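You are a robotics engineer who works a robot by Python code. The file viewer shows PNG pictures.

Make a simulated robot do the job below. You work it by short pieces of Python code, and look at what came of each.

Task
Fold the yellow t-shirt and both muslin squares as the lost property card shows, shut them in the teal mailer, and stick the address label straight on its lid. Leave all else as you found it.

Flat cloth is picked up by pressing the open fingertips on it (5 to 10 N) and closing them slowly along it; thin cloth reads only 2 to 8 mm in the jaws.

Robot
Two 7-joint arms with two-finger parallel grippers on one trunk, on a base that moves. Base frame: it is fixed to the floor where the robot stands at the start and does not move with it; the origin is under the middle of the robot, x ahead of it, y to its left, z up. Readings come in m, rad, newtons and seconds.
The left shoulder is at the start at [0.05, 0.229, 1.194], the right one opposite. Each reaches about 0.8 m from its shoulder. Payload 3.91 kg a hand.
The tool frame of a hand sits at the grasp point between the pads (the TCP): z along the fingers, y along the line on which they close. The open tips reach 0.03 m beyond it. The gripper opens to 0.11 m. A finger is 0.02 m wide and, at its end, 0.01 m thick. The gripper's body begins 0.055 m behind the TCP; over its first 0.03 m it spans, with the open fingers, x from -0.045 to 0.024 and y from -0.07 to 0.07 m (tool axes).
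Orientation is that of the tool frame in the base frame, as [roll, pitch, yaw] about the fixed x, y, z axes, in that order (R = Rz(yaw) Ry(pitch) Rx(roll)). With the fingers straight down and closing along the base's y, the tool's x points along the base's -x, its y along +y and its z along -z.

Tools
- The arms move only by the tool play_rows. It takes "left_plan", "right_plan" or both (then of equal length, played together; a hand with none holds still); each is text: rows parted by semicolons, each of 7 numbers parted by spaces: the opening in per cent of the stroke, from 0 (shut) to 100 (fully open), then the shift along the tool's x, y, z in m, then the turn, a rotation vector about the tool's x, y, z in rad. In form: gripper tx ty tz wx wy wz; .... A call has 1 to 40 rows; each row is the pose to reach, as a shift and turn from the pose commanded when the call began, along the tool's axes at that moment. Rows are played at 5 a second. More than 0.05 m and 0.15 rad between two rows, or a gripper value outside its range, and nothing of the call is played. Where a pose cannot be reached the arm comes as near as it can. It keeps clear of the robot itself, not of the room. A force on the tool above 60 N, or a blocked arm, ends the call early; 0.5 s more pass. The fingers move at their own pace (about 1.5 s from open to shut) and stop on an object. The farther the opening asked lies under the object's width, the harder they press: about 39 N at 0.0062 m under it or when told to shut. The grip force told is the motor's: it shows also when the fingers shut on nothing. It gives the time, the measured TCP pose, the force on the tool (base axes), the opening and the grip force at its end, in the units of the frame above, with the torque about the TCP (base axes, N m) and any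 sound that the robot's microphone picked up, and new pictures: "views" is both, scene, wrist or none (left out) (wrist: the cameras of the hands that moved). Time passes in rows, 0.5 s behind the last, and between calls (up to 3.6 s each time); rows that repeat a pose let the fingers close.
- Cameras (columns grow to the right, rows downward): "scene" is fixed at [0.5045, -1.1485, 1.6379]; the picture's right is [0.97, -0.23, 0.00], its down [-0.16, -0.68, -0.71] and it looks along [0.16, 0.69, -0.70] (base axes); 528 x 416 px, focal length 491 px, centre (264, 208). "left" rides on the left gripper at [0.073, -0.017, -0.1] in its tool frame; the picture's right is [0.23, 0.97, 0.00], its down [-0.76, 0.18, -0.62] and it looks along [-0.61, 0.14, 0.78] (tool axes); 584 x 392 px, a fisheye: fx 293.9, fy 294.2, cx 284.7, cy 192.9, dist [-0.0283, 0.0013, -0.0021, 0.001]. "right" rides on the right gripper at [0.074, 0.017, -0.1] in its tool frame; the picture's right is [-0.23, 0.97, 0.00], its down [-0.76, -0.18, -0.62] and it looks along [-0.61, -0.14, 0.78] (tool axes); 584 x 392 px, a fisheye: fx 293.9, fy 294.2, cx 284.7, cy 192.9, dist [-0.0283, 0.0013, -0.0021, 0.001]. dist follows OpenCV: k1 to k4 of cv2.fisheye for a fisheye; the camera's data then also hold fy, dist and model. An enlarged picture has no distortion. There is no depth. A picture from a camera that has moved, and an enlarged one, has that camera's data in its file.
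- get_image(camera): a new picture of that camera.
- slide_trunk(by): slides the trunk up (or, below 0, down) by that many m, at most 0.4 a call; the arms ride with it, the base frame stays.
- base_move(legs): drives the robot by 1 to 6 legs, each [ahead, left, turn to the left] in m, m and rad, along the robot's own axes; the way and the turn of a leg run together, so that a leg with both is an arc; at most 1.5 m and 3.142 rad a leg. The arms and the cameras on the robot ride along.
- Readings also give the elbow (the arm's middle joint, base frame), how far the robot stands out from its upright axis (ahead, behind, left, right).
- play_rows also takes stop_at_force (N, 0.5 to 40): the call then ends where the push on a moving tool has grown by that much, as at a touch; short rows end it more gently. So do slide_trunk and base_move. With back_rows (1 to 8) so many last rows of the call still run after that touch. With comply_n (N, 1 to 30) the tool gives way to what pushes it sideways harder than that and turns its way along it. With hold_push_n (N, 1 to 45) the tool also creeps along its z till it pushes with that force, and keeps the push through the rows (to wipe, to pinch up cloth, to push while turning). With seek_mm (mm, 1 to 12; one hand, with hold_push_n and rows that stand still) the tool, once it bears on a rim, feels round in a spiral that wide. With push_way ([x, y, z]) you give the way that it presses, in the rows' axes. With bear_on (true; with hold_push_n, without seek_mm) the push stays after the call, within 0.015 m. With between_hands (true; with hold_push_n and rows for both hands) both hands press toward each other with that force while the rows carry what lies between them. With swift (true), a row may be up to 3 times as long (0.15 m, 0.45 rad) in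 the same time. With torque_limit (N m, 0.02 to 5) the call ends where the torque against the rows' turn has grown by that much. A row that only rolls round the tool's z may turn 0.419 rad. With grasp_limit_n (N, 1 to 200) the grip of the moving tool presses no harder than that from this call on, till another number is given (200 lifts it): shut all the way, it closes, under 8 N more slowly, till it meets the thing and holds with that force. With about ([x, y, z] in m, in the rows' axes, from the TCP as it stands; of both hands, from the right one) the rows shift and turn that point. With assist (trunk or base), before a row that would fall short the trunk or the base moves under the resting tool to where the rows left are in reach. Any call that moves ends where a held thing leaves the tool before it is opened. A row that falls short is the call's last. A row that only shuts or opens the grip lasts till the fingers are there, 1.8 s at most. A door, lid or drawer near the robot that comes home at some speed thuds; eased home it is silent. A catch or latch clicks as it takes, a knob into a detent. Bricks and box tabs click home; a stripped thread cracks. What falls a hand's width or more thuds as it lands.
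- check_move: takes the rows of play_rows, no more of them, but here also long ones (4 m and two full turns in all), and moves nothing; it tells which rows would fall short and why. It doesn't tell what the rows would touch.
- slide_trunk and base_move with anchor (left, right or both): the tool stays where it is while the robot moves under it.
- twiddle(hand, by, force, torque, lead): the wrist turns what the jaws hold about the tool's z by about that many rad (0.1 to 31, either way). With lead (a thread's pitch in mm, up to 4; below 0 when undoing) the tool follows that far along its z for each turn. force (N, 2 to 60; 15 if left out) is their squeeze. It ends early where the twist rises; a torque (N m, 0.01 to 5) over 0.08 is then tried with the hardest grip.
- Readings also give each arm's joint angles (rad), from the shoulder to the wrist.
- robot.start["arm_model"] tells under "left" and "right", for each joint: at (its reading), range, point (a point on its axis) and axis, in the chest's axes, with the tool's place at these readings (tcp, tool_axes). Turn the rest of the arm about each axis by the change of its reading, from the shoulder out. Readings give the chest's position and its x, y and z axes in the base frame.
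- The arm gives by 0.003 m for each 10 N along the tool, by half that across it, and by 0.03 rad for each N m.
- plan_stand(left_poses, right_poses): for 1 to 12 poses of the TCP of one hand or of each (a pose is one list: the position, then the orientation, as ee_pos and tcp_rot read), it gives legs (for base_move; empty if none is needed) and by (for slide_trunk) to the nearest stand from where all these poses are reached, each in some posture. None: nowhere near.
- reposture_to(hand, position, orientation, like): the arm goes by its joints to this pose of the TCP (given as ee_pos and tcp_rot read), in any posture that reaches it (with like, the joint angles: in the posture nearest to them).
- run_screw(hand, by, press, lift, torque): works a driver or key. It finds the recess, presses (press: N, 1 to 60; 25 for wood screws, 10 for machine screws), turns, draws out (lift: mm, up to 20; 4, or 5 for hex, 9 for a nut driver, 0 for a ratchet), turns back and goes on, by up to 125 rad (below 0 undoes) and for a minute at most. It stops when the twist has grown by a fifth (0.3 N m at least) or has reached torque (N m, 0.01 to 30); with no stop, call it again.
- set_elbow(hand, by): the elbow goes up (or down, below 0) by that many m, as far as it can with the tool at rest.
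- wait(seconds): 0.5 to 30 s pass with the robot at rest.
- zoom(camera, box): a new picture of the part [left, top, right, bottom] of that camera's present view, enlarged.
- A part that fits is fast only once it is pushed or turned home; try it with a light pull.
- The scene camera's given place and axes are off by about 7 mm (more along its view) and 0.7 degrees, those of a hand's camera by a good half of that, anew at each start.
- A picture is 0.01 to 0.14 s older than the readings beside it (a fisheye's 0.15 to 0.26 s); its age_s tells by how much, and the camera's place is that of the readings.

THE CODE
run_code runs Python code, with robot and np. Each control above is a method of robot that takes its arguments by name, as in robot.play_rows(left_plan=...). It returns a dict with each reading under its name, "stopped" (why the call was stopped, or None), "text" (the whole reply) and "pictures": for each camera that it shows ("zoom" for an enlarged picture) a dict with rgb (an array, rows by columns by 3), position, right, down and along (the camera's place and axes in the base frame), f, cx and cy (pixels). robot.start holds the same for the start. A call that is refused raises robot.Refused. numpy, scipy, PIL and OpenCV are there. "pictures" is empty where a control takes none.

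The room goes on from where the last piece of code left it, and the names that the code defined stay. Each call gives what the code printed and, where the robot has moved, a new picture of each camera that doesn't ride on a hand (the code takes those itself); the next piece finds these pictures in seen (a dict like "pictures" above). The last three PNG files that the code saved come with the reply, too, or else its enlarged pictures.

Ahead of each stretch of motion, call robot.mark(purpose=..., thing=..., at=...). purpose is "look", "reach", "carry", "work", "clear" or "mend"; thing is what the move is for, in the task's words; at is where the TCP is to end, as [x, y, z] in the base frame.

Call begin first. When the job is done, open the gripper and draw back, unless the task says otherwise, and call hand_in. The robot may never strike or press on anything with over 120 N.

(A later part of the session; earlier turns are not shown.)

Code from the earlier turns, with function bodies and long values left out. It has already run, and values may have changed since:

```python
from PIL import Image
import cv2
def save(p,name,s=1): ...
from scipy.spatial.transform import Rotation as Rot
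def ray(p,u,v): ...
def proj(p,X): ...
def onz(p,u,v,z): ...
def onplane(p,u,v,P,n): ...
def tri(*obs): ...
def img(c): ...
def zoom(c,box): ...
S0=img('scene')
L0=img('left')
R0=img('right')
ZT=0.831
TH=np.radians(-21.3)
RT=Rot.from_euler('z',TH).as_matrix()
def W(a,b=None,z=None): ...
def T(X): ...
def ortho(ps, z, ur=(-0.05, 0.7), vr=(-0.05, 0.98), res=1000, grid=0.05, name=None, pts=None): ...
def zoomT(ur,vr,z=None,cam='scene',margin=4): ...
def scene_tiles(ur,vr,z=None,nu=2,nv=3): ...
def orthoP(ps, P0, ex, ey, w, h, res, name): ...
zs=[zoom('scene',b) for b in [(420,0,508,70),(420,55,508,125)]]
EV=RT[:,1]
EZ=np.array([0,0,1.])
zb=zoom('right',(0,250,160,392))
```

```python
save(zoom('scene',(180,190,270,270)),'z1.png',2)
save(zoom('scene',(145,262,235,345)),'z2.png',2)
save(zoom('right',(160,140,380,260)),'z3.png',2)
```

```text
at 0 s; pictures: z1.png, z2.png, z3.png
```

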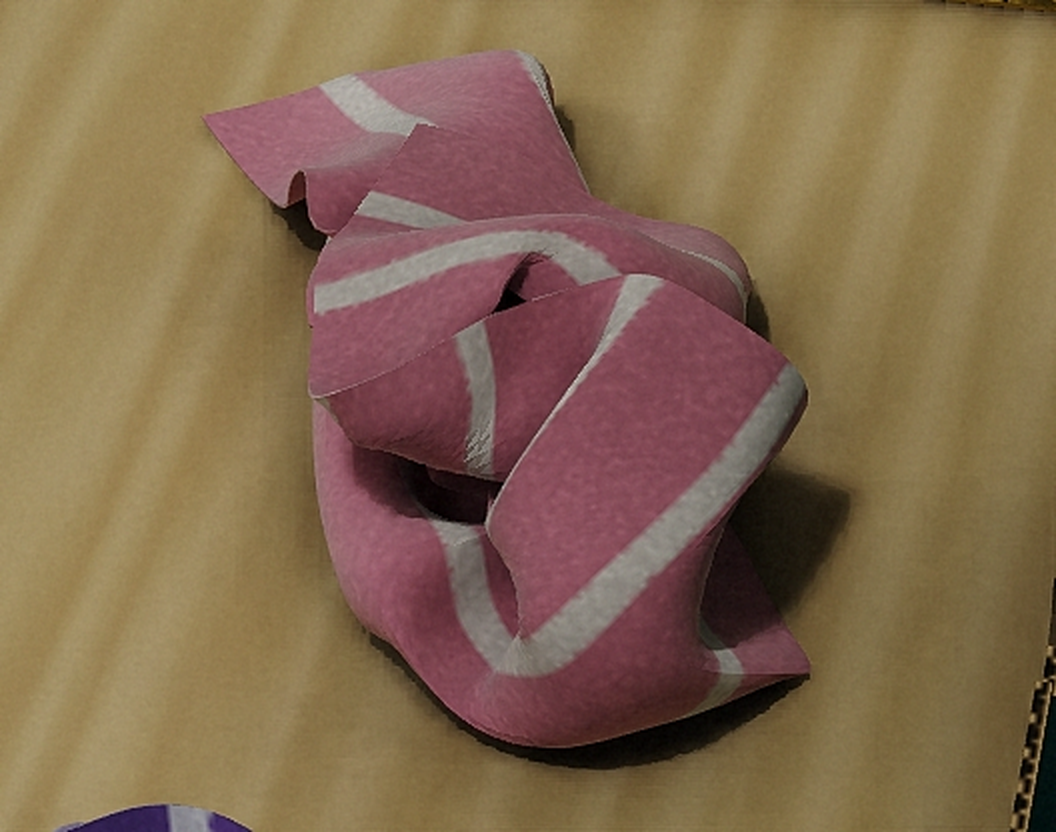

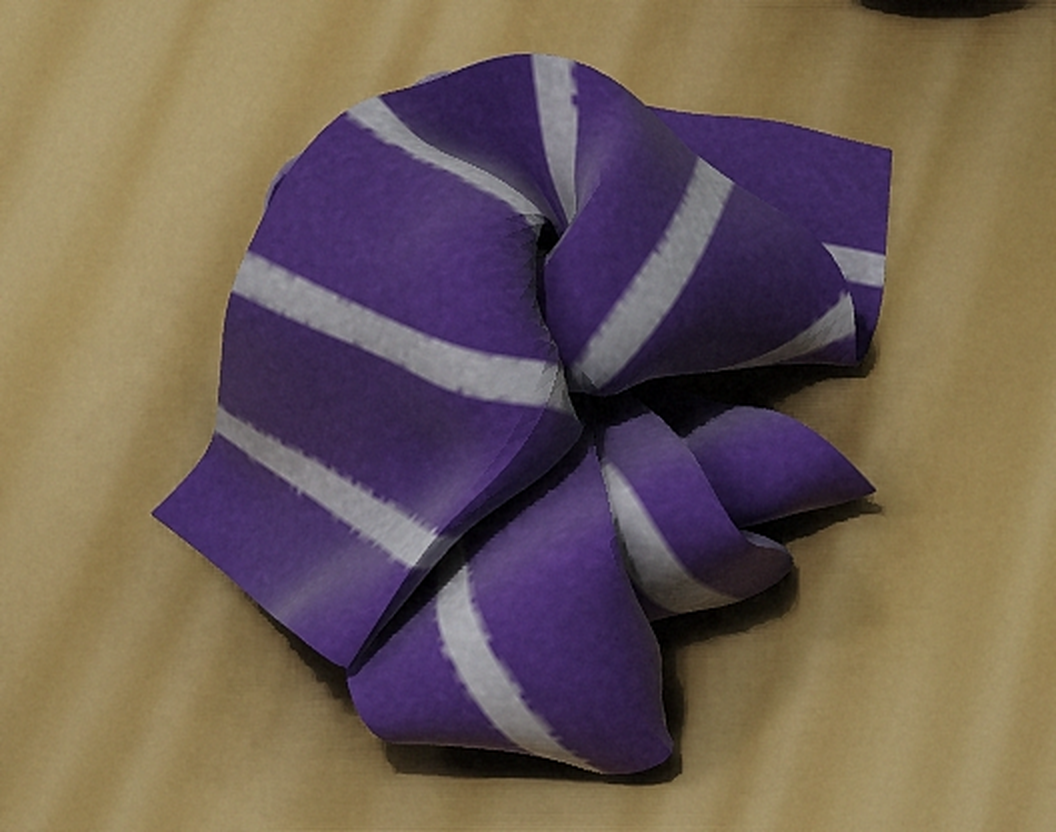

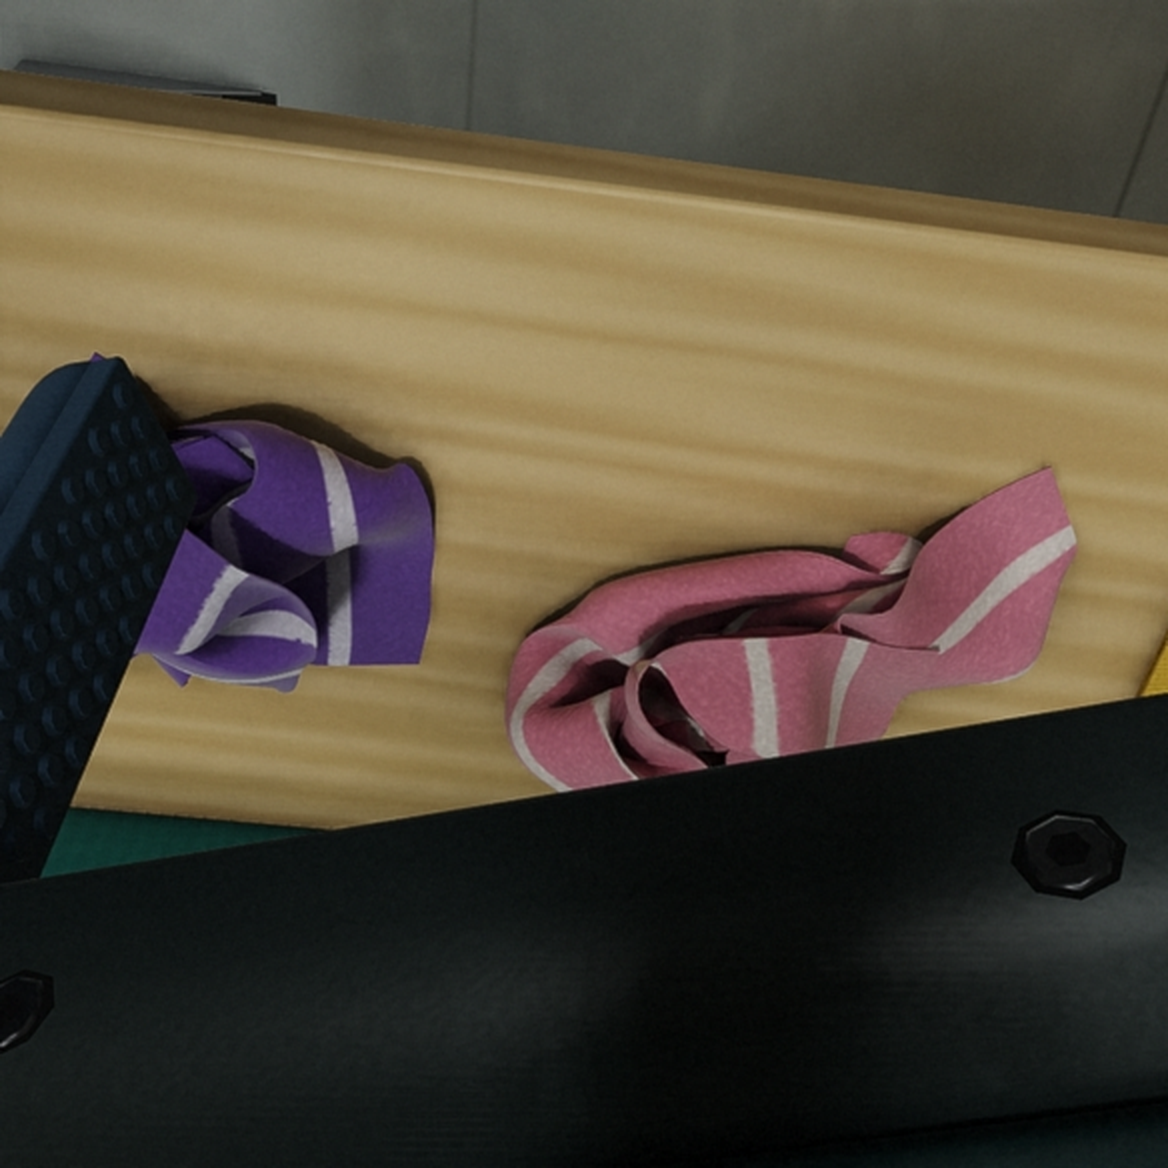

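```python
from scipy.optimize import least_squares
from scipy.interpolate import PchipInterpolator, CubicSpline
AM=robot.start['arm_model']
last=robot.start
def fk(h,q,full=False):
    m=AM[h]; R=np.eye(3); t=np.zeros(3); P=[]
    for i in range(7):
        a=np.array(m['axis'][i]); p=np.array(m['point'][i]); P.append(R@p+t)
        Ri=Rot.from_rotvec(a/np.linalg.norm(a)*(q[i]-m['at'][i])).as_matrix()
        t=t+R@(p-Ri@p); R=R@Ri
    pos=R@np.array(m['tcp'])+t; Rt=R@np.array(m['tool_axes']).T
    return (pos,Rt,P) if full else (pos,Rt)
def pose(h,r=None):
    r=r or last
    return np.array(r[h+'_ee_pos'],float),Rot.from_euler('xyz',r[h+'_tcp_rot']).as_matrix()
RD=np.diag([-1.,1.,-1.])
def ori(yaw=0,lu=0,lv=0):
    # table frame: yaw about the vertical; then the hand's BODY leans by lu deg toward +u and lv deg toward +v
    R=Rot.from_rotvec(np.radians([-lv,lu,0])).as_matrix()@Rot.from_euler('z',yaw,degrees=True).as_matrix()@RD
    return RT@R
def tipP(h,r=None):
    p,R=pose(h,r); return T(p+0.03*R[:,2])
def tcp(tipT,R): return W(tipT)-0.03*R[:,2]
def ik(h,p,R,chest,Rc,q0,w=0.02):
    pl=Rc.T@(p-chest); Rl=Rc.T@R; lim=np.array(AM[h]['range'])
    def f(q):
        a,b=fk(h,q); return np.r_[(a-pl)*10,Rot.from_matrix(b@Rl.T).as_rotvec()*2,w*(q-q0)]
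    s=least_squares(f,np.clip(q0,lim[:,0]+.03,lim[:,1]-.03),bounds=(lim[:,0]+.02,lim[:,1]-.02),max_nfev=60)
    return s.x,np.linalg.norm(s.fun[:3])/10,np.linalg.norm(s.fun[3:6])/2
def status(r=None):
    r=r or last
    for h in ('left','right'):
        p,R=pose(h,r); Rl=RT.T@R
        print(h,'tip',tipP(h,r),'z',Rl[:,2].round(2),'x',Rl[:,0].round(2),'gap',r[h+'_finger_gap'],'grip',r[h+'_grip_force'],'F',(RT.T@np.array(r[h+'_ft_force'])).round(1),'\n    q',np.round(r[h+'_joint angles'],2),'elb',T(r[h+'_elbow']).round(3))
    b=r['robot x, y, heading']; print('base',T([b[0],b[1],0])[:2],np.degrees(b[2]-TH).round(1),'chest z',r['chest position'][2],'t',r['t'],'stopped',r['stopped'])
status()
for h in ('left','right'):
    print(fk(h,last[h+'_joint angles'])[0]+last['chest position'],pose(h)[0])
def reach(h,tips,base,cz=1.194,q0=None,hd=0):
    q=np.array(last[h+'_joint angles']) if q0 is None else q0
    Rc=RT@Rot.from_euler('z',hd,degrees=True).as_matrix()
    for t,R in tips:
        q,e,a=ik(h,tcp(t,R),R,W(base[0],base[1],cz),Rc,q)
        el=T(W(base[0],base[1],cz)+Rc@fk(h,q,True)[2][3])
        print(h,np.round(t,3),'err %.4f %.3f'%(e,a),q.round(2),'elb',el.round(2))
    return q
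b=(-0.19,0.64)
reach('left',[((0.1,0.77,1.0),ori(0)),((0.06,0.77,ZT),ori(-45)),((0.06,0.77,ZT),ori(-90)),((0.18,0.77,ZT+.12),ori(-90,20)),((0.31,0.77,ZT),ori(-90,40)),((0.47,0.77,ZT),ori(-90,0)),((0.22,0.77,ZT),ori(-90,-40))],b)
reach('right',[((0.1,0.5,1.0),ori(0)),((0.13,0.5,ZT),ori(45)),((0.13,0.5,ZT),ori(90)),((0.18,0.5,ZT+.06),ori(90,20)),((0.25,0.5,ZT),ori(90,40)),((0.40,0.5,ZT),ori(90,0)),((0.28,0.5,ZT),ori(90,-40))],b)
```

```text
left tip [-0.1841  0.6046  1.1146] z [ 0.  0. -1.] x [-0.93 -0.37 -0.  ] gap 0.1099 grip 0.0 F [0. 0. 0.] 
    q [ 1.93  0.2  -1.49  1.75 -1.2   1.65 -1.56] elb [-0.307  0.877  1.303]
right tip [-0.1076  0.2646  1.1023] z [ 0. -0. -1.] x [-0.93 -0.37 -0.  ] gap 0.1099 grip 0.0 F [0. 0. 0.] 
    q [ 2.62  1.53 -2.16  2.18 -1.26  1.92 -2.45] elb [-0.259  0.028  1.215]
base [-0.5234  0.4994] 21.5 chest z 1.1939 t 0.0 stopped None
[ 0.3535 -0.0282  1.1444] [ 0.3538 -0.0282  1.1446]
[ 0.3018 -0.3726  1.1321] [ 0.3017 -0.3726  1.1323]
left [0.1  0.77 1.  ] err 0.0000 0.000 [ 1.76  0.77 -1.65  2.39 -1.44  1.51 -1.53] elb [0.09 1.07 1.24]
left [0.06  0.77  0.831] err 0.0000 0.000 [ 1.46  0.67 -2.09  2.38 -2.08  1.25 -2.11] elb [0.11 1.05 1.16]
left [0.06  0.77  0.831] err 0.0000 0.000 [ 1.58  0.6  -2.21  2.38 -2.05  1.14 -2.83] elb [0.12 1.03 1.18]
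left [0.18  0.77  0.951] err 0.0470 0.325 [ 1.17  0.54 -1.17  1.98 -1.55  1.99 -2.98] elb [0.12 1.01 1.09]
left [0.31  0.77  0.831] err 0.0886 0.816 [ 1.36  0.44 -1.72  1.51 -1.57  1.46 -2.98] elb [0.14 0.98 1.13]
left [0.47  0.77  0.831] err 0.0499 0.575 [ 1.74  0.17 -2.55  1.32 -1.89  0.5  -2.98] elb [0.17 0.91 1.23]
left [0.22  0.77  0.831] err 0.0000 0.000 [ 1.68  0.37 -2.5   2.21 -2.77  1.24 -2.35] elb [0.15 0.97 1.21]
right [0.1 0.5 1. ] err 0.0000 0.000 [ 2.12  0.74 -2.02  2.4  -1.34  1.24 -1.61] elb [0.07 0.22 1.31]
right [0.13  0.5   0.831] err 0.0000 0.000 [ 1.75  0.57 -2.32  2.18 -1.84  0.96 -2.29] elb [0.13 0.26 1.23]
right [0.13  0.5   0.831] err 0.0002 0.002 [ 1.94  0.37 -2.55  2.18 -1.77  0.7  -2.98] elb [0.14 0.31 1.28]
right [0.18  0.5   0.891] err 0.0405 0.390 [ 1.75  0.55 -2.09  2.08 -1.57  1.2  -2.98] elb [0.13 0.26 1.23]
right [0.25  0.5   0.831] err 0.0813 0.699 [ 1.23  0.5  -1.55  1.62 -1.57  1.64 -2.98] elb [0.13 0.28 1.1 ]
right [0.4   0.5   0.831] err 0.0384 0.459 [ 1.81  0.23 -2.55  1.53 -1.87  0.57 -2.98] elb [0.16 0.35 1.25]
right [0.28  0.5   0.831] err 0.0000 0.000 [ 1.71  0.42 -2.47  2.05 -2.72  1.06 -2.48] elb [0.15 0.3  1.22]
at 0 s; pictures: none, as the robot has not moved
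```

```python
for b,cz in (((-0.24,0.64),1.24),):
    reach('left',[((0.0,0.77,1.1),ori(0,-35)),((0.055,0.77,ZT),ori(0,-35)),((0.18,0.77,ZT+.11),ori(0,0)),((0.31,0.77,ZT),ori(0,35))],b,cz)
    reach('right',[((0.05,0.5,1.1),ori(0,-35)),((0.12,0.52,ZT),ori(0,-35)),((0.18,0.52,ZT+.06),ori(0,0)),((0.25,0.52,ZT),ori(0,35))],b,cz)
for b,cz in (((-0.16,0.64),1.19),):
    reach('left',[((0.3,0.77,1.0),ori(0,0)),((0.475,0.77,ZT),ori(0,0)),((0.34,0.77,ZT+.11),ori(0,-20)),((0.21,0.77,ZT),ori(0,-40))],b,cz)
    reach('right',[((0.3,0.5,1.0),ori(0,0)),((0.405,0.52,ZT),ori(0,15)),((0.34,0.52,ZT+.06),ori(0,-10)),((0.28,0.52,ZT),ori(0,-40))],b,cz)
ortho(scene_tiles((0,0.52),(0.46,0.9),nu=3,nv=2),ZT+0.004,ur=(0,0.55),vr=(0.45,0.92),res=2000,grid=0.02,name='top.png');
```

```text
left [0.   0.77 1.1 ] err 0.0575 0.267 [ 2.21  0.28 -1.65  2.49 -1.36  1.58 -0.94] elb [0.05 0.94 1.42]
left [0.055 0.77  0.831] err 0.0028 0.027 [ 1.44  0.26 -2.55  2.33 -2.84  1.51 -0.61] elb [0.11 0.94 1.18]
left [0.18  0.77  0.941] err 0.0000 0.000 [ 1.59  0.64 -1.85  1.88 -1.64  1.31 -1.89] elb [0.07 1.04 1.24]
left [0.31  0.77  0.831] err 0.0333 0.157 [ 1.24 -0.08 -1.67  0.13 -1.42  1.67 -2.92] elb [0.1  0.82 1.14]
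right [0.05 0.5  1.1 ] err 0.0434 0.206 [ 2.26  0.53 -1.85  2.49 -1.52  1.43 -1.21] elb [0.03 0.27 1.41]
right [0.12  0.52  0.831] err 0.0000 0.000 [ 1.44  0.41 -2.4   2.2  -2.83  1.34 -0.85] elb [0.1  0.3  1.19]
right [0.18  0.52  0.891] err 0.0000 0.000 [ 1.5   0.58 -1.9   1.82 -1.73  1.23 -1.87] elb [0.08 0.26 1.21]
right [0.25  0.52  0.831] err 0.0048 0.022 [ 1.19 -0.11 -1.65  0.14 -1.43  1.76 -2.89] elb [0.09 0.46 1.13]
left [0.3  0.77 1.  ] err 0.0000 0.000 [ 1.73  0.61 -1.68  1.75 -1.44  1.53 -2.02] elb [0.15 1.03 1.23]
left [0.475 0.77  0.831] err 0.0003 0.001 [ 1.36 -0.01 -1.73  0.31 -1.49  1.32 -2.81] elb [0.19 0.85 1.12]
left [0.34  0.77  0.941] err 0.0000 0.000 [ 1.5   0.67 -1.62  1.89 -1.99  1.39 -1.87] elb [0.15 1.04 1.17]
left [0.21  0.77  0.831] err 0.0001 0.001 [ 1.55  0.46 -2.4   2.32 -2.84  1.42 -0.85] elb [0.17 1.   1.17]
right [0.3 0.5 1. ] err 0.0000 0.000 [ 1.99  0.58 -2.02  1.76 -1.26  1.31 -2.09] elb [0.14 0.26 1.29]
right [0.405 0.52  0.831] err 0.0001 0.001 [ 1.42  0.05 -1.98  0.51 -1.17  1.48 -2.72] elb [0.2  0.41 1.14]
right [0.34  0.52  0.891] err 0.0000 0.000 [ 1.65  0.53 -1.93  1.69 -1.71  1.17 -1.94] elb [0.17 0.27 1.2 ]
right [0.28  0.52  0.831] err 0.0000 0.000 [ 1.33  0.63 -2.02  2.13 -2.8   1.33 -1.27] elb [0.14 0.24 1.12]
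at 0 s; pictures: top.png
```

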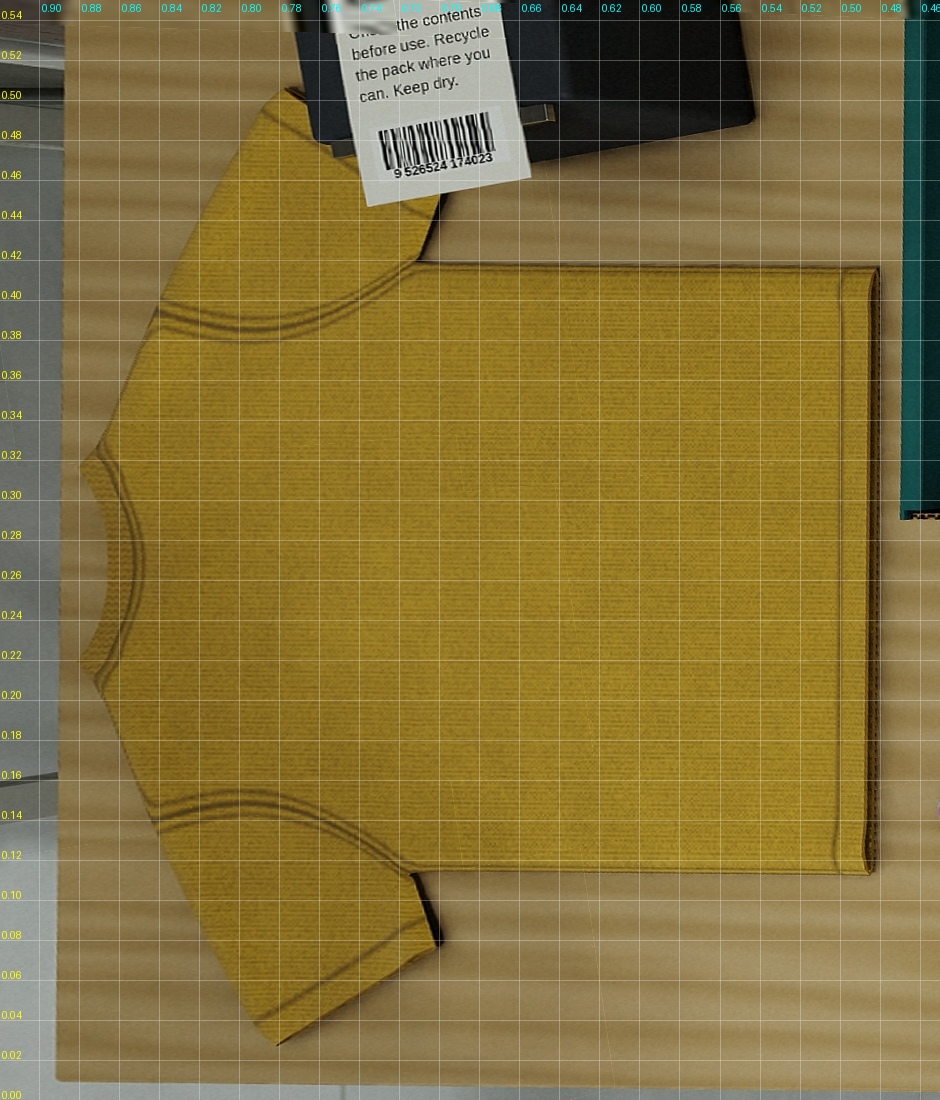

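```python
def upd(r):
    global last
    last=r; return r
def drive(u,v,hd=0,**kw):
    b=last['robot x, y, heading']; g=W(u,v,0)[:2]-np.array(b[:2]); th=(TH+np.radians(hd))-b[2]
    c,s=np.cos(b[2]),np.sin(b[2]); d=np.array([c*g[0]+s*g[1],-s*g[0]+c*g[1]])
    if abs(th)>1e-3:
        V=np.array([[np.sin(th),-(1-np.cos(th))],[1-np.cos(th),np.sin(th)]])/th; d=np.linalg.solve(V,d)
    r=upd(robot.base_move(legs=[[float(d[0]),float(d[1]),float(th)]],**kw)); return r
def mark(purpose,thing,tipT,R=None):
    R=ori() if R is None else R
    robot.mark(purpose=purpose,thing=thing,at=[round(float(x),3) for x in tcp(tipT,R)])
mark('reach','yellow t-shirt',(0.16,0.61,1.115))
r=drive(-0.19,0.64)
print(r['text']); status()
```

```text
t: 2.5
left_ee_pos: [0.6734, -0.1462, 1.1446]
left_tcp_rot: [3.14, 0.005, 2.773]
left_ft_force: [0.0, 0.0, 0.2]
left_moment: [0.0, 0.01, 0.0]
left_finger_gap: 0.1099
left_grip_force: 0.1
left_joint angles: [1.929, 0.197, -1.491, 1.751, -1.201, 1.653, -1.555]
left_elbow: [0.767, 0.1372, 1.3029]
right_ee_pos: [0.5001, -0.4482, 1.1325]
right_tcp_rot: [-3.14, 0.002, 2.777]
right_ft_force: [0.0, 0.1, 0.0]
right_moment: [-0.02, 0.0, -0.01]
right_finger_gap: 0.1099
right_grip_force: 0.0
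right_joint angles: [2.616, 1.525, -2.157, 2.183, -1.264, 1.916, -2.45]
right_elbow: [0.2289, -0.5201, 1.215]
trunk travel left (down, up): [-0.414, 0.089]
robot x, y, heading: [0.3502, 0.0057, -0.371]
stands out: [0.41, 0.3, 0.32, 0.6]
chest position: [0.3538, 0.0084, 1.1939]
chest axes: [[0.9318, -0.363, 0.0004], [0.363, 0.9318, 0.0], [-0.0004, 0.0001, 1.0]]
left tip [0.1566 0.6107 1.1146] z [ 0.  0. -1.] x [-1. -0. -0.] gap 0.1099 grip 0.1 F [0.  0.  0.2] 
    q [ 1.93  0.2  -1.49  1.75 -1.2   1.65 -1.56] elb [0.141 0.909 1.303]
right tip [0.1047 0.2662 1.1025] z [ 0. -0. -1.] x [-1.   -0.01 -0.  ] gap 0.1099 grip 0.0 F [-0.   0.1  0. ] 
    q [ 2.62  1.52 -2.16  2.18 -1.26  1.92 -2.45] elb [-0.122  0.101  1.215]
base [-0.1999  0.6347] 0.0 chest z 1.1939 t 2.5 stopped None
at 2 s; pictures: scene
```

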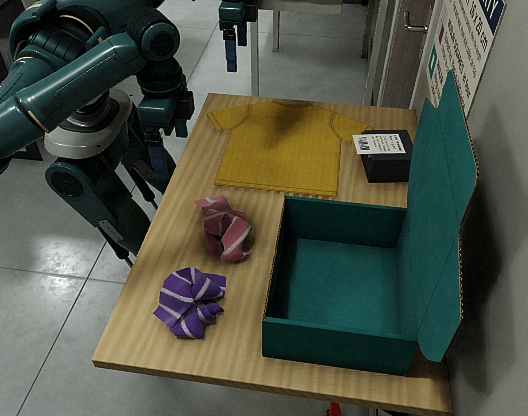

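```python
L1=img('left'); R1=img('right'); S1=img('scene')
save(L1,'left.png',2); save(R1,'right.png',2)
def zoomAt(cam,XT,half=60):
    p=img(cam); c=proj(p,W(XT)); h,w=p['rgb'].shape[:2]
    return zoom(cam,[int(max(0,c[0]-half)),int(max(0,c[1]-half)),int(min(w,c[0]+half)),int(min(h,c[1]+half))])
a=zoom('left',(0,230,200,392)); b_=zoom('right',(384,230,584,392))
Image.fromarray(np.hstack([a['rgb'][::-1,::-1],b_['rgb'][::-1,::-1]])).save('z1.png')
```

```text
at 2 s; pictures: left.png, right.png, z1.png
```

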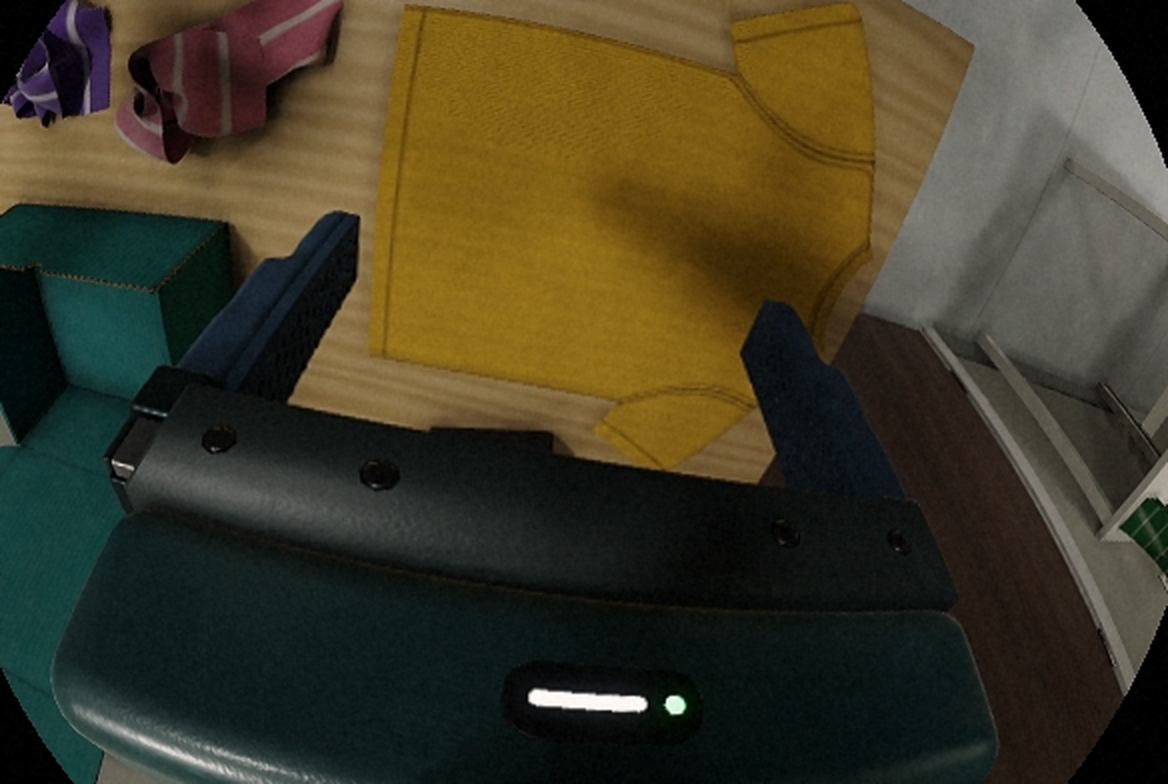

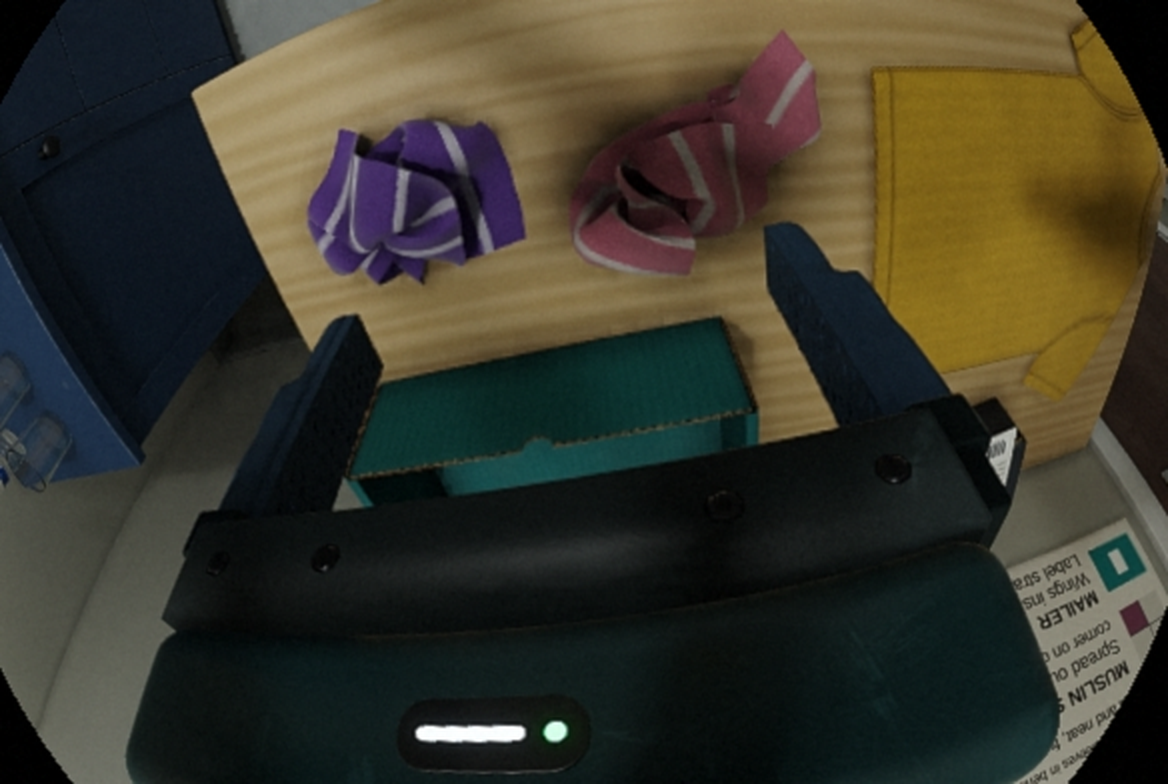

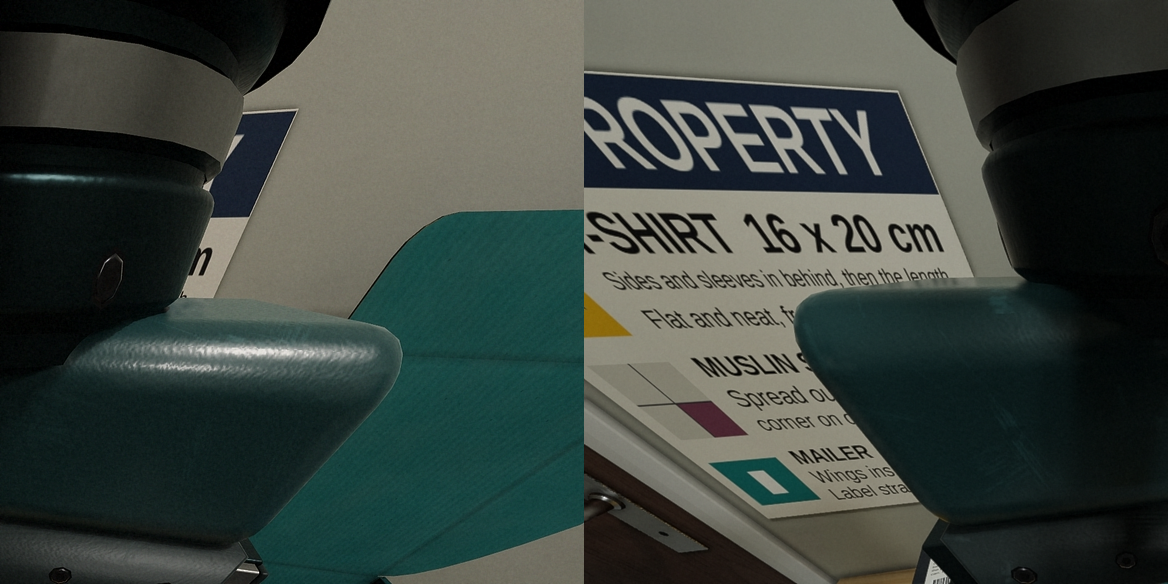

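```python
def sp(u,v,z=ZT+0.004): return (S0,*proj(S0,W(u,v,z)))
def show(n,*obs):
    X,e=tri(*obs); print(n,T(X),e)
show('hem near (hands)',(L1,405/2,6/2),(R1,873/2,70/2),(R0,775/2,395/2))
show('hem near (all)',(L1,405/2,6/2),(R1,873/2,70/2),(R0,775/2,395/2),sp(0.113,0.488))
show('sleeve tip near',(L1,855/2,3/2),(L0,606/2,404/2),(R0,1030/2,360/2))
show('far sleeve tip',(L1,664/2,470/2),(R1,1059/2,400/2))
show('far sleeve low',(L1,594/2,430/2),(R1,1024/2,381/2))
for n,(p,u,v) in {'L hem near':(L1,405,6),'R hem near':(R1,873,70),'L hem far':(L1,370,355),'L sleeve tip':(L1,855,3),'L sleeve low':(L1,732,23),'L armpit':(L1,737,74),'L far tip':(L1,664,470),'L far low':(L1,594,430),'L collar':(L1,871,258),'L table corner':(L1,974,46),'R table corner':(R1,191,94)}.items():
    print(n,T(onz(p,u/2,v/2,ZT+0.004)))
show('box front left top',(L1,156/2,292/2),(R1,755/2,411/2),(S0,712/2.5,491/2.5))
show('box front left bot',(L1,229/2,222/2),(R1,722/2,318/2))
show('box front right top',(R1,347/2,477/2),(S0,657/2.5,797/2.5))
```

```text
hem near (hands) [0.1102 0.4855 0.8393] [0.0011, 0.0024, 0.0016]
hem near (all) [0.1115 0.4861 0.8373] [0.0004, 0.0031, 0.0019, 0.0021]
sleeve tip near [0.0213 0.7843 0.8388] [0.0013, 0.0015, 0.0003]
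far sleeve tip [0.495  0.7904 0.833 ] [0.0015, 0.0015]
far sleeve low [0.4426 0.7017 0.8422] [0.0023, 0.0023]
L hem near [0.1113 0.4852 0.835 ]
R hem near [0.1088 0.4865 0.835 ]
L hem far [0.4114 0.4861 0.835 ]
L sleeve tip [0.0209 0.7847 0.835 ]
L sleeve low [0.0728 0.7028 0.835 ]
L armpit [0.1078 0.7176 0.835 ]
L far tip [0.4908 0.7892 0.835 ]
L far low [0.4521 0.7038 0.835 ]
L collar [0.211  0.8848 0.835 ]
L table corner [0.0009 0.8973 0.835 ]
R table corner [ 0.0018 -0.0053  0.835 ]
box front left top [0.3011 0.3476 0.948 ] [0.0004, 0.0009, 0.0006]
box front left bot [0.3    0.3494 0.8342] [0.0006, 0.0006]
box front right top [0.2988 0.0505 0.9521] [0.0001, 0.0001]
at 2 s; pictures: none, as the robot has not moved
```

```python
from scipy.spatial.transform import Slerp
ZT=0.832
GAP={'left':0.11,'right':0.11}
HS=('left','right')
def rows_from(h,poses,start=None):
    p0,R0=start or pose(h); out=[]; prev=np.zeros(3)
    for p,R,g in poses:
        t=R0.T@(p-p0); w=Rot.from_matrix(R0.T@R).as_rotvec()
        n=np.linalg.norm(w)
        if n>1e-6:
            w2=w*(n-2*np.pi)/n
            if np.linalg.norm(w2-prev)<np.linalg.norm(w-prev): w=w2
        prev=w
        out.append('%.2f %.4f %.4f %.4f %.4f %.4f %.4f'%(np.clip(g/0.11*100,0,100),*t,*w))
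    return '; '.join(out)
def plan(wps,step=0.035,astep=0.11,gstep=0.02,ease=True,start=None):
    # wps: {hand:[(tip in table frame, R or None, gap or None),...]}, equal lengths
    K={}
    for h,ws in wps.items():
        p,R=(start or {}).get(h) or pose(h); P=[T(p+0.03*R[:,2])]; Rs=[R]; G=[GAP[h]]
        for t,Rr,g in ws:
            P.append(P[-1] if t is None else np.array(t,float)); Rs.append(Rs[-1] if Rr is None else Rr); G.append(G[-1] if g is None else g)
        K[h]=(np.array(P),Rs,np.array(G))
    n=len(next(iter(wps.values()))); d=np.zeros(n)
    steps=np.broadcast_to(step,(n,))
    for h,(P,Rs,G) in K.items():
        for i in range(n):
            d[i]=max(d[i],np.linalg.norm(P[i+1]-P[i])/steps[i],Rot.from_matrix(Rs[i].T@Rs[i+1]).magnitude()/astep,abs(G[i+1]-G[i])/gstep,0.3)
    s=np.r_[0,np.cumsum(d)]; tot=s[-1]
    if ease and tot>2.5:
        N=int(np.ceil(tot+1.4)); v=np.ones(N); v[0]=v[-1]=0.45; v[1]=v[-2]=0.85 if N>4 else 1
    else:
        N=int(np.ceil(tot-1e-6)); v=np.ones(N)
    ss=np.minimum(np.cumsum(v)/v.sum()*tot,tot)
    out={}
    for h,(P,Rs,G) in K.items():
        Pp=PchipInterpolator(s,P)(ss) if n>1 else P[0]+np.outer(ss/tot,P[1]-P[0])
        Rr=Slerp(s,Rot.from_matrix(np.array(Rs)))(ss).as_matrix(); Gg=np.interp(ss,s,G)
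        out[h]=[(tcp(a,b),b,c) for a,b,c in zip(Pp,Rr,Gg)]
    return out
def check(pl):
    kw={h+'_plan':rows_from(h,v[:40]) for h,v in pl.items()}
    t=robot.check_move(**kw)['text']; print(len(next(iter(pl.values()))),'rows:',t); return t
def play(pl,hold=0,quiet=False,**kw):
    pl={h:v+[v[-1]]*hold for h,v in pl.items()}
    N=len(next(iter(pl.values()))); nch=int(np.ceil(N/40)); sz=int(np.ceil(N/nch))
    for i in range(0,N,sz):
        a={h+'_plan':rows_from(h,v[i:i+sz]) for h,v in pl.items()}
        r=upd(robot.play_rows(**a,**kw))
        for h,v in pl.items(): GAP[h]=v[i:i+sz][-1][2]
        if r['stopped']: break
    if not quiet:
        ex=[l for l in r['text'].split('\n') if not l.startswith(('t:','left_','right_','trunk travel','robot x','stands out','chest '))]
        if ex: print('\n'.join(ex))
        status()
    return r
def go(left=None,right=None,step=0.035,astep=0.11,gstep=0.02,ease=True,hold=0,chk=False,quiet=False,**kw):
    wps={h:w for h,w in (('left',left),('right',right)) if w}
    pl=plan(wps,step,astep,gstep,ease)
    if chk: return check(pl)
    return play(pl,hold=hold,quiet=quiet,**kw)
Ra=ori(0,-20)
A=dict(left=[((0.06,0.755,ZT+0.09),Ra,0.04),((0.056,0.768,ZT+0.016),Ra,0.04)],right=[((0.115,0.495,ZT+0.09),Ra,0.04),((0.124,0.512,ZT+0.016),Ra,0.04)],step=[0.04,0.025])
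go(**A,chk=True)
```

```text
12 rows: left hand would fall short: row 6, 7, 8, 9, 10, 11, 12 (row 6: joint 4 at its end (1 is at the shoulder); short by 0.016 m and 0.017 rad; the last pose is in reach with the trunk moved by 0.05 m; with assist the robot looks for a place from which the rows are in reach)
right hand would fall short: row 5, 6, 7, 8, 9, 10, 11, 12 (row 5: joint 4 at its end (1 is at the shoulder); short by 0.04 m and 0.052 rad; another posture of the arm reaches the last pose; with assist the robot looks for a place from which the rows are in reach)
at 2 s; pictures: scene
```

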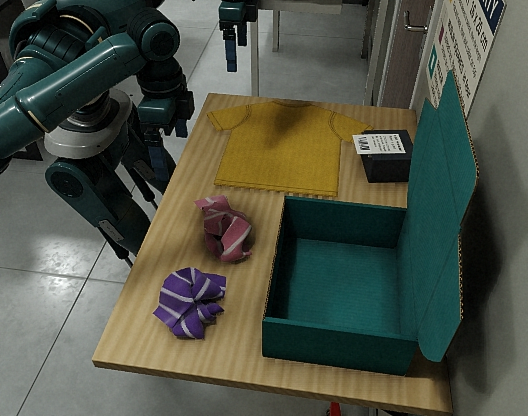

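```python
def simul(pl,cz=None,base=None,every=1,q0=None,hd=None):
    b=last['robot x, y, heading']; ch=np.array(last['chest position'],float); Rc=np.array(last['chest axes']).T
    if cz: ch[2]=cz
    if base is not None: ch=W(base[0],base[1],ch[2]); Rc=RT@Rot.from_euler('z',hd or 0,degrees=True).as_matrix()
    for h,v in pl.items():
        q=np.array(last[h+'_joint angles']) if q0 is None else q0[h]
        for i,(p,R,g) in enumerate(v):
            q,e,a=ik(h,p,R,ch,Rc,q)
            if i%every==0 or i==len(v)-1: print(h,i,T(p+0.03*R[:,2]).round(3),'err %.3f %.2f'%(e,a),q.round(2),'elb',T(ch+Rc@fk(h,q,True)[2][3]).round(2))
A=dict(left=[((0.095,0.755,ZT+0.10),ori(0,-8),0.04),((0.056,0.768,ZT+0.016),ori(0,-15),0.04)],right=[((0.135,0.49,ZT+0.10),ori(0,-10),0.04),((0.124,0.512,ZT+0.016),ori(0,-20),0.04)])
st={h:(pose(h)[0]+[0,0,0.05],pose(h)[1]) for h in HS}
B=dict(left=A['left']+[((0.09,0.78,ZT+0.07),ori(0,-8),0),((0.18,0.78,ZT+0.10),ori(0,5),0),((0.29,0.78,ZT+0.02),ori(0,27),0)],right=A['right']+[((0.14,0.52,ZT+0.03),ori(0,-10),0),((0.18,0.52,ZT+0.045),ori(0,10),0),((0.23,0.52,ZT+0.015),ori(0,40),0)])
simul(plan(B,start=st),cz=1.244,every=2)
```

```text
left 0 [0.156 0.621 1.155] err 0.000 0.00 [ 1.92  0.23 -1.5   1.8  -1.22  1.64 -1.55] elb [0.14 0.92 1.35]
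left 2 [0.15  0.66  1.115] err 0.000 0.00 [ 1.86  0.37 -1.56  1.98 -1.31  1.57 -1.52] elb [0.14 0.96 1.33]
left 4 [0.139 0.696 1.067] err 0.000 0.00 [ 1.79  0.49 -1.64  2.15 -1.45  1.5  -1.49] elb [0.13 1.   1.31]
left 6 [0.124 0.725 1.016] err 0.000 0.00 [ 1.71  0.58 -1.74  2.29 -1.64  1.43 -1.43] elb [0.12 1.02 1.28]
left 8 [0.106 0.746 0.963] err 0.000 0.00 [ 1.61  0.64 -1.87  2.38 -1.88  1.38 -1.36] elb [0.11 1.04 1.25]
left 10 [0.082 0.76  0.901] err 0.000 0.00 [ 1.45  0.65 -2.03  2.42 -2.22  1.36 -1.24] elb [0.11 1.04 1.2 ]
left 12 [0.056 0.768 0.848] err 0.000 0.00 [ 1.28  0.62 -2.17  2.41 -2.57  1.4  -1.11] elb [0.1  1.04 1.16]
left 14 [0.09  0.78  0.902] err 0.000 0.00 [ 1.48  0.74 -2.04  2.41 -2.16  1.31 -1.35] elb [0.09 1.06 1.21]
left 16 [0.143 0.78  0.926] err 0.000 0.00 [ 1.56  0.74 -1.92  2.18 -1.79  1.28 -1.67] elb [0.09 1.06 1.24]
left 18 [0.196 0.78  0.93 ] err 0.000 0.00 [ 1.55  0.66 -1.86  1.86 -1.54  1.34 -1.96] elb [0.11 1.04 1.23]
left 20 [0.243 0.78  0.908] err 0.000 0.00 [ 1.47  0.52 -1.83  1.47 -1.39  1.43 -2.22] elb [0.13 1.   1.21]
left 22 [0.281 0.78  0.865] err 0.000 0.00 [ 1.35  0.3  -1.81  0.97 -1.3   1.55 -2.51] elb [0.15 0.94 1.17]
left 23 [0.29  0.78  0.852] err 0.000 0.00 [ 1.31  0.22 -1.81  0.79 -1.29  1.58 -2.6 ] elb [0.15 0.92 1.16]
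right 0 [0.108 0.282 1.144] err 0.000 0.00 [ 2.59  1.49 -2.17  2.22 -1.26  1.85 -2.4 ] elb [-0.12  0.1   1.27]
right 2 [0.121 0.342 1.107] err 0.000 0.00 [ 2.47  1.33 -2.22  2.32 -1.3   1.59 -2.21] elb [-0.08  0.11  1.31]
right 4 [0.129 0.398 1.062] err 0.000 0.00 [ 2.31  1.12 -2.23  2.39 -1.42  1.34 -1.99] elb [-0.03  0.14  1.34]
right 6 [0.133 0.442 1.014] err 0.000 0.00 [ 2.14  0.91 -2.24  2.4  -1.61  1.17 -1.74] elb [0.03 0.17 1.34]
right 8 [0.135 0.476 0.962] err 0.000 0.00 [ 1.95  0.74 -2.25  2.38 -1.85  1.09 -1.5 ] elb [0.08 0.21 1.32]
right 10 [0.132 0.499 0.901] err 0.000 0.00 [ 1.73  0.61 -2.28  2.33 -2.18  1.1  -1.25] elb [0.11 0.25 1.27]
right 12 [0.124 0.512 0.848] err 0.000 0.00 [ 1.52  0.51 -2.32  2.28 -2.51  1.2  -1.04] elb [0.13 0.27 1.22]
right 14 [0.14  0.52  0.862] err 0.000 0.00 [ 1.61  0.52 -2.25  2.18 -2.15  1.06 -1.28] elb [0.13 0.27 1.24]
right 16 [0.164 0.52  0.873] err 0.000 0.00 [ 1.63  0.53 -2.16  1.97 -1.72  1.04 -1.68] elb [0.13 0.27 1.25]
right 18 [0.187 0.52  0.876] err 0.000 0.00 [ 1.57  0.49 -2.07  1.7  -1.4   1.17 -2.02] elb [0.13 0.28 1.23]
right 20 [0.208 0.52  0.869] err 0.000 0.00 [ 1.47  0.39 -2.    1.36 -1.19  1.37 -2.28] elb [0.14 0.31 1.2 ]
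right 22 [0.226 0.52  0.852] err 0.000 0.00 [ 1.34  0.23 -1.97  0.94 -1.07  1.59 -2.51] elb [0.15 0.36 1.17]
right 23 [0.23  0.52  0.847] err 0.000 0.00 [ 1.31  0.17 -1.97  0.8  -1.05  1.66 -2.58] elb [0.15 0.38 1.16]
at 2 s; pictures: none, as the robot has not moved
```

```python
mark('reach','yellow t-shirt',(0.056,0.768,ZT+0.016),ori(0,-15))
upd(robot.slide_trunk(by=0.05))
t=go(**A,step=[0.04,0.025],chk=True)
if 'short' not in t:
    go(**A,step=[0.04,0.025])
    def wrist(name='w.png',s=1.5,rot=True):
        global PL,PR
        PL=img('left'); PR=img('right')
        a=[p['rgb'][::-1,::-1] if rot else p['rgb'] for p in (PL,PR)]
        im=Image.fromarray(np.hstack(a)); im.resize((int(im.width*s),int(im.height*s)),Image.LANCZOS).save(name)
    wrist()
    save(zoom('scene',(170,70,370,230)),'z1.png',2)
```

```text
14 rows: every row is in reach
left joints allow a turn about the tool's z of: [2.269, -4.712]
right joints allow a turn about the tool's z of: [4.887, -2.269]
left tip [0.0561 0.7677 0.8486] z [ 0.26  0.   -0.97] x [-0.97 -0.   -0.26] gap 0.0388 grip 0.0 F [-0.1 -0.3 -0.1] 
    q [ 1.29  0.6  -2.19  2.42 -2.57  1.4  -1.08] elb [0.105 1.031 1.16 ]
right tip [0.1235 0.512  0.8478] z [ 0.34 -0.   -0.94] x [-0.94  0.   -0.34] gap 0.0392 grip 0.1 F [ 0.3 -0.1  0.6] 
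    q [ 1.47  0.55 -2.28  2.28 -2.53  1.23 -1.07] elb [0.124 0.263 1.204]
base [-0.1974  0.6372] 0.2 chest z 1.2435 t 7.1 stopped None
at 7 s; pictures: scene, w.png, z1.png
```

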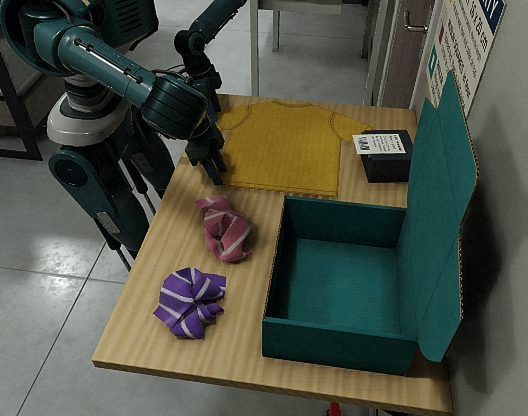

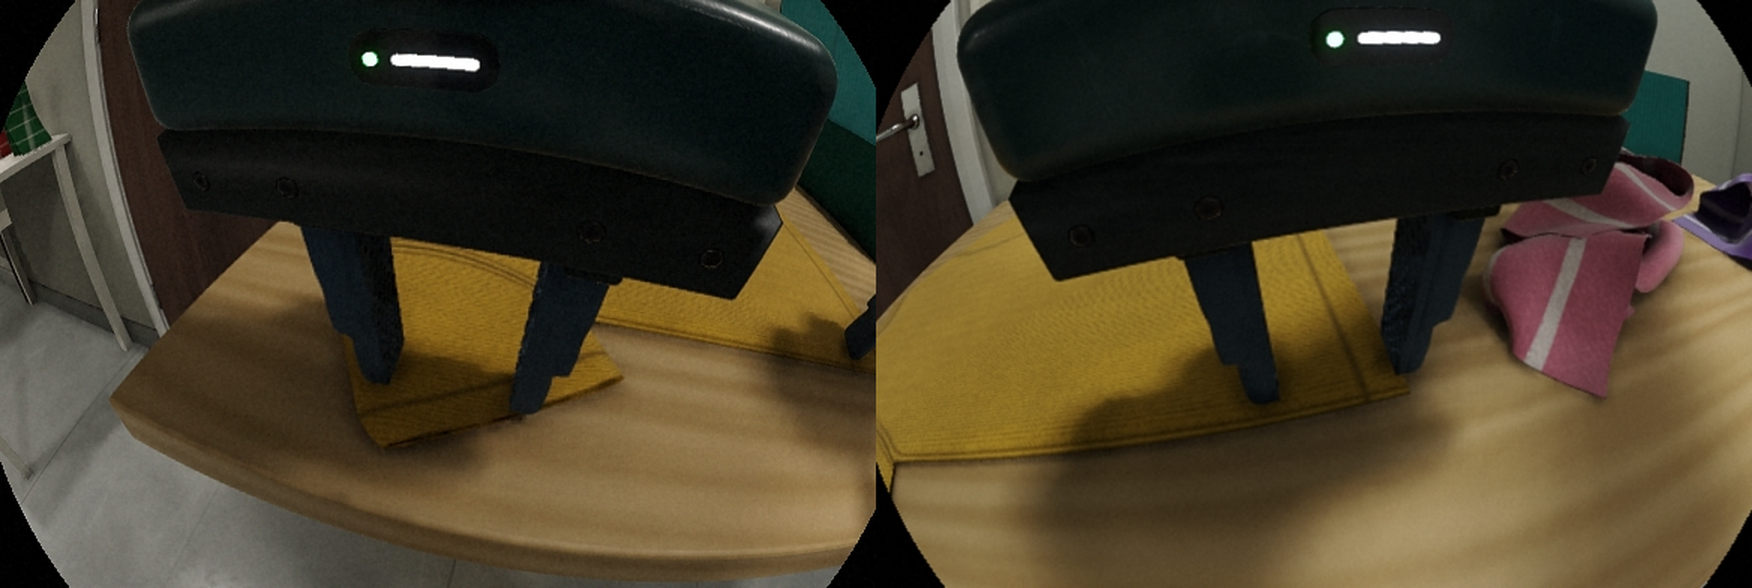

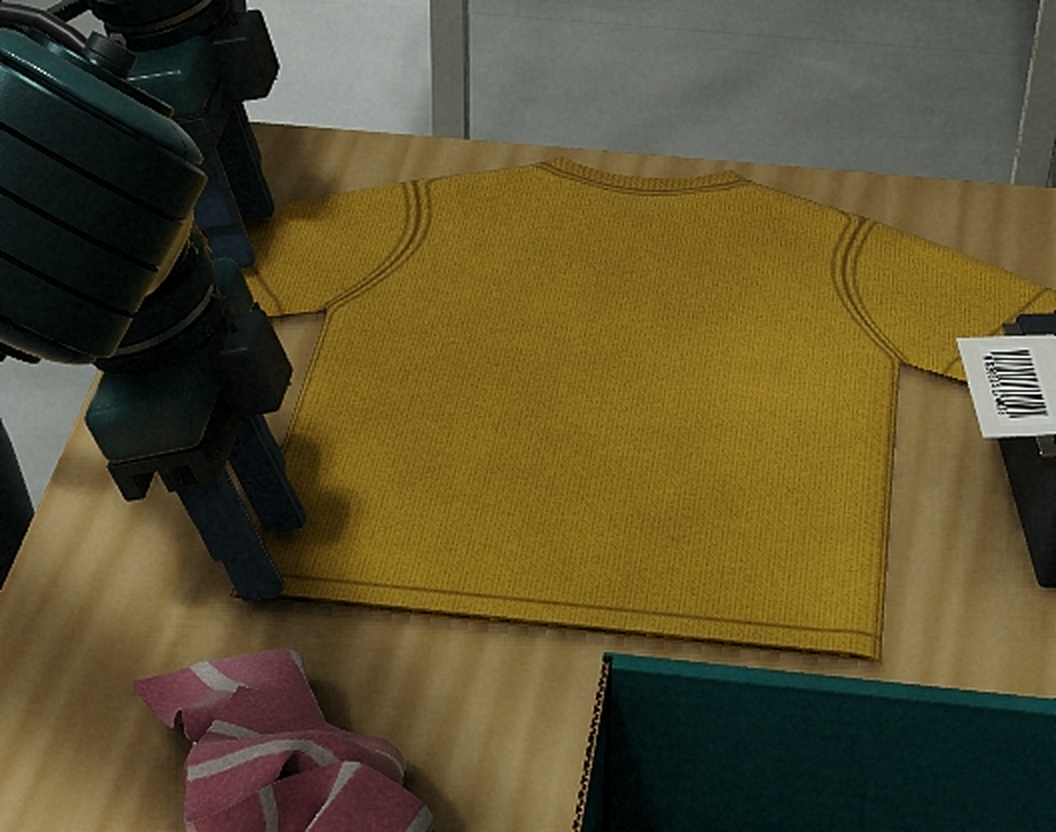

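```python
def pinch(spec,force=7,nclose=7,npress=5,vertical=True,way=None,quiet=False):
    # spec: {hand:(first shift in table frame, shift during closing in table frame)}
    pl={}
    for h,(d0,d1) in spec.items():
        p,R=pose(h); g=GAP[h]; rows=[]
        for i in range(npress): rows.append((p+RT@np.array(d0)*min(1,(i+1)/2),R,g))
        for i in range(nclose):
            a=(i+1)/nclose; rows.append((p+RT@(np.array(d0)+a*np.array(d1)),R,g*(1-a)))
        rows+= [rows[-1]]*2
        pl[h]=rows
    kw={}
    if vertical:
        w=np.mean([pose(h)[1].T@np.array([0,0,-1.]) for h in spec],0); kw['push_way']=[float(x) for x in w/np.linalg.norm(w)]
    return play(pl,hold_push_n=force,quiet=quiet,**kw)
mark('work','yellow t-shirt',(0.058,0.75,ZT),ori(0,-15))
r=pinch({'left':((0.002,0,0),(0,-0.016,0)),'right':((0,0.003,0),(0,0.016,0))},npress=7)
wrist(); save(zoom('scene',(170,70,370,230)),'z1.png',2)
```

```text
left joints allow a turn about the tool's z of: [2.443, -4.712]
right joints allow a turn about the tool's z of: [4.887, -2.269]
left tip [0.0576 0.752  0.8445] z [ 0.26  0.   -0.97] x [-0.97 -0.   -0.26] gap 0.0032 grip 38.4 F [-0.   1.9  8.1] 
    q [ 1.27  0.54 -2.16  2.38 -2.56  1.42 -1.06] elb [0.111 1.014 1.151]
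right tip [0.1243 0.5306 0.8465] z [ 0.34 -0.01 -0.94] x [-0.94 -0.   -0.34] gap 0.0046 grip 3.7 F [-0.  -2.4  7.9] 
    q [ 1.45  0.48 -2.24  2.25 -2.5   1.26 -1.06] elb [0.133 0.282 1.197]
base [-0.1974  0.6372] 0.2 chest z 1.2437 t 10.5 stopped None
at 11 s; pictures: scene, w.png, z1.png
```

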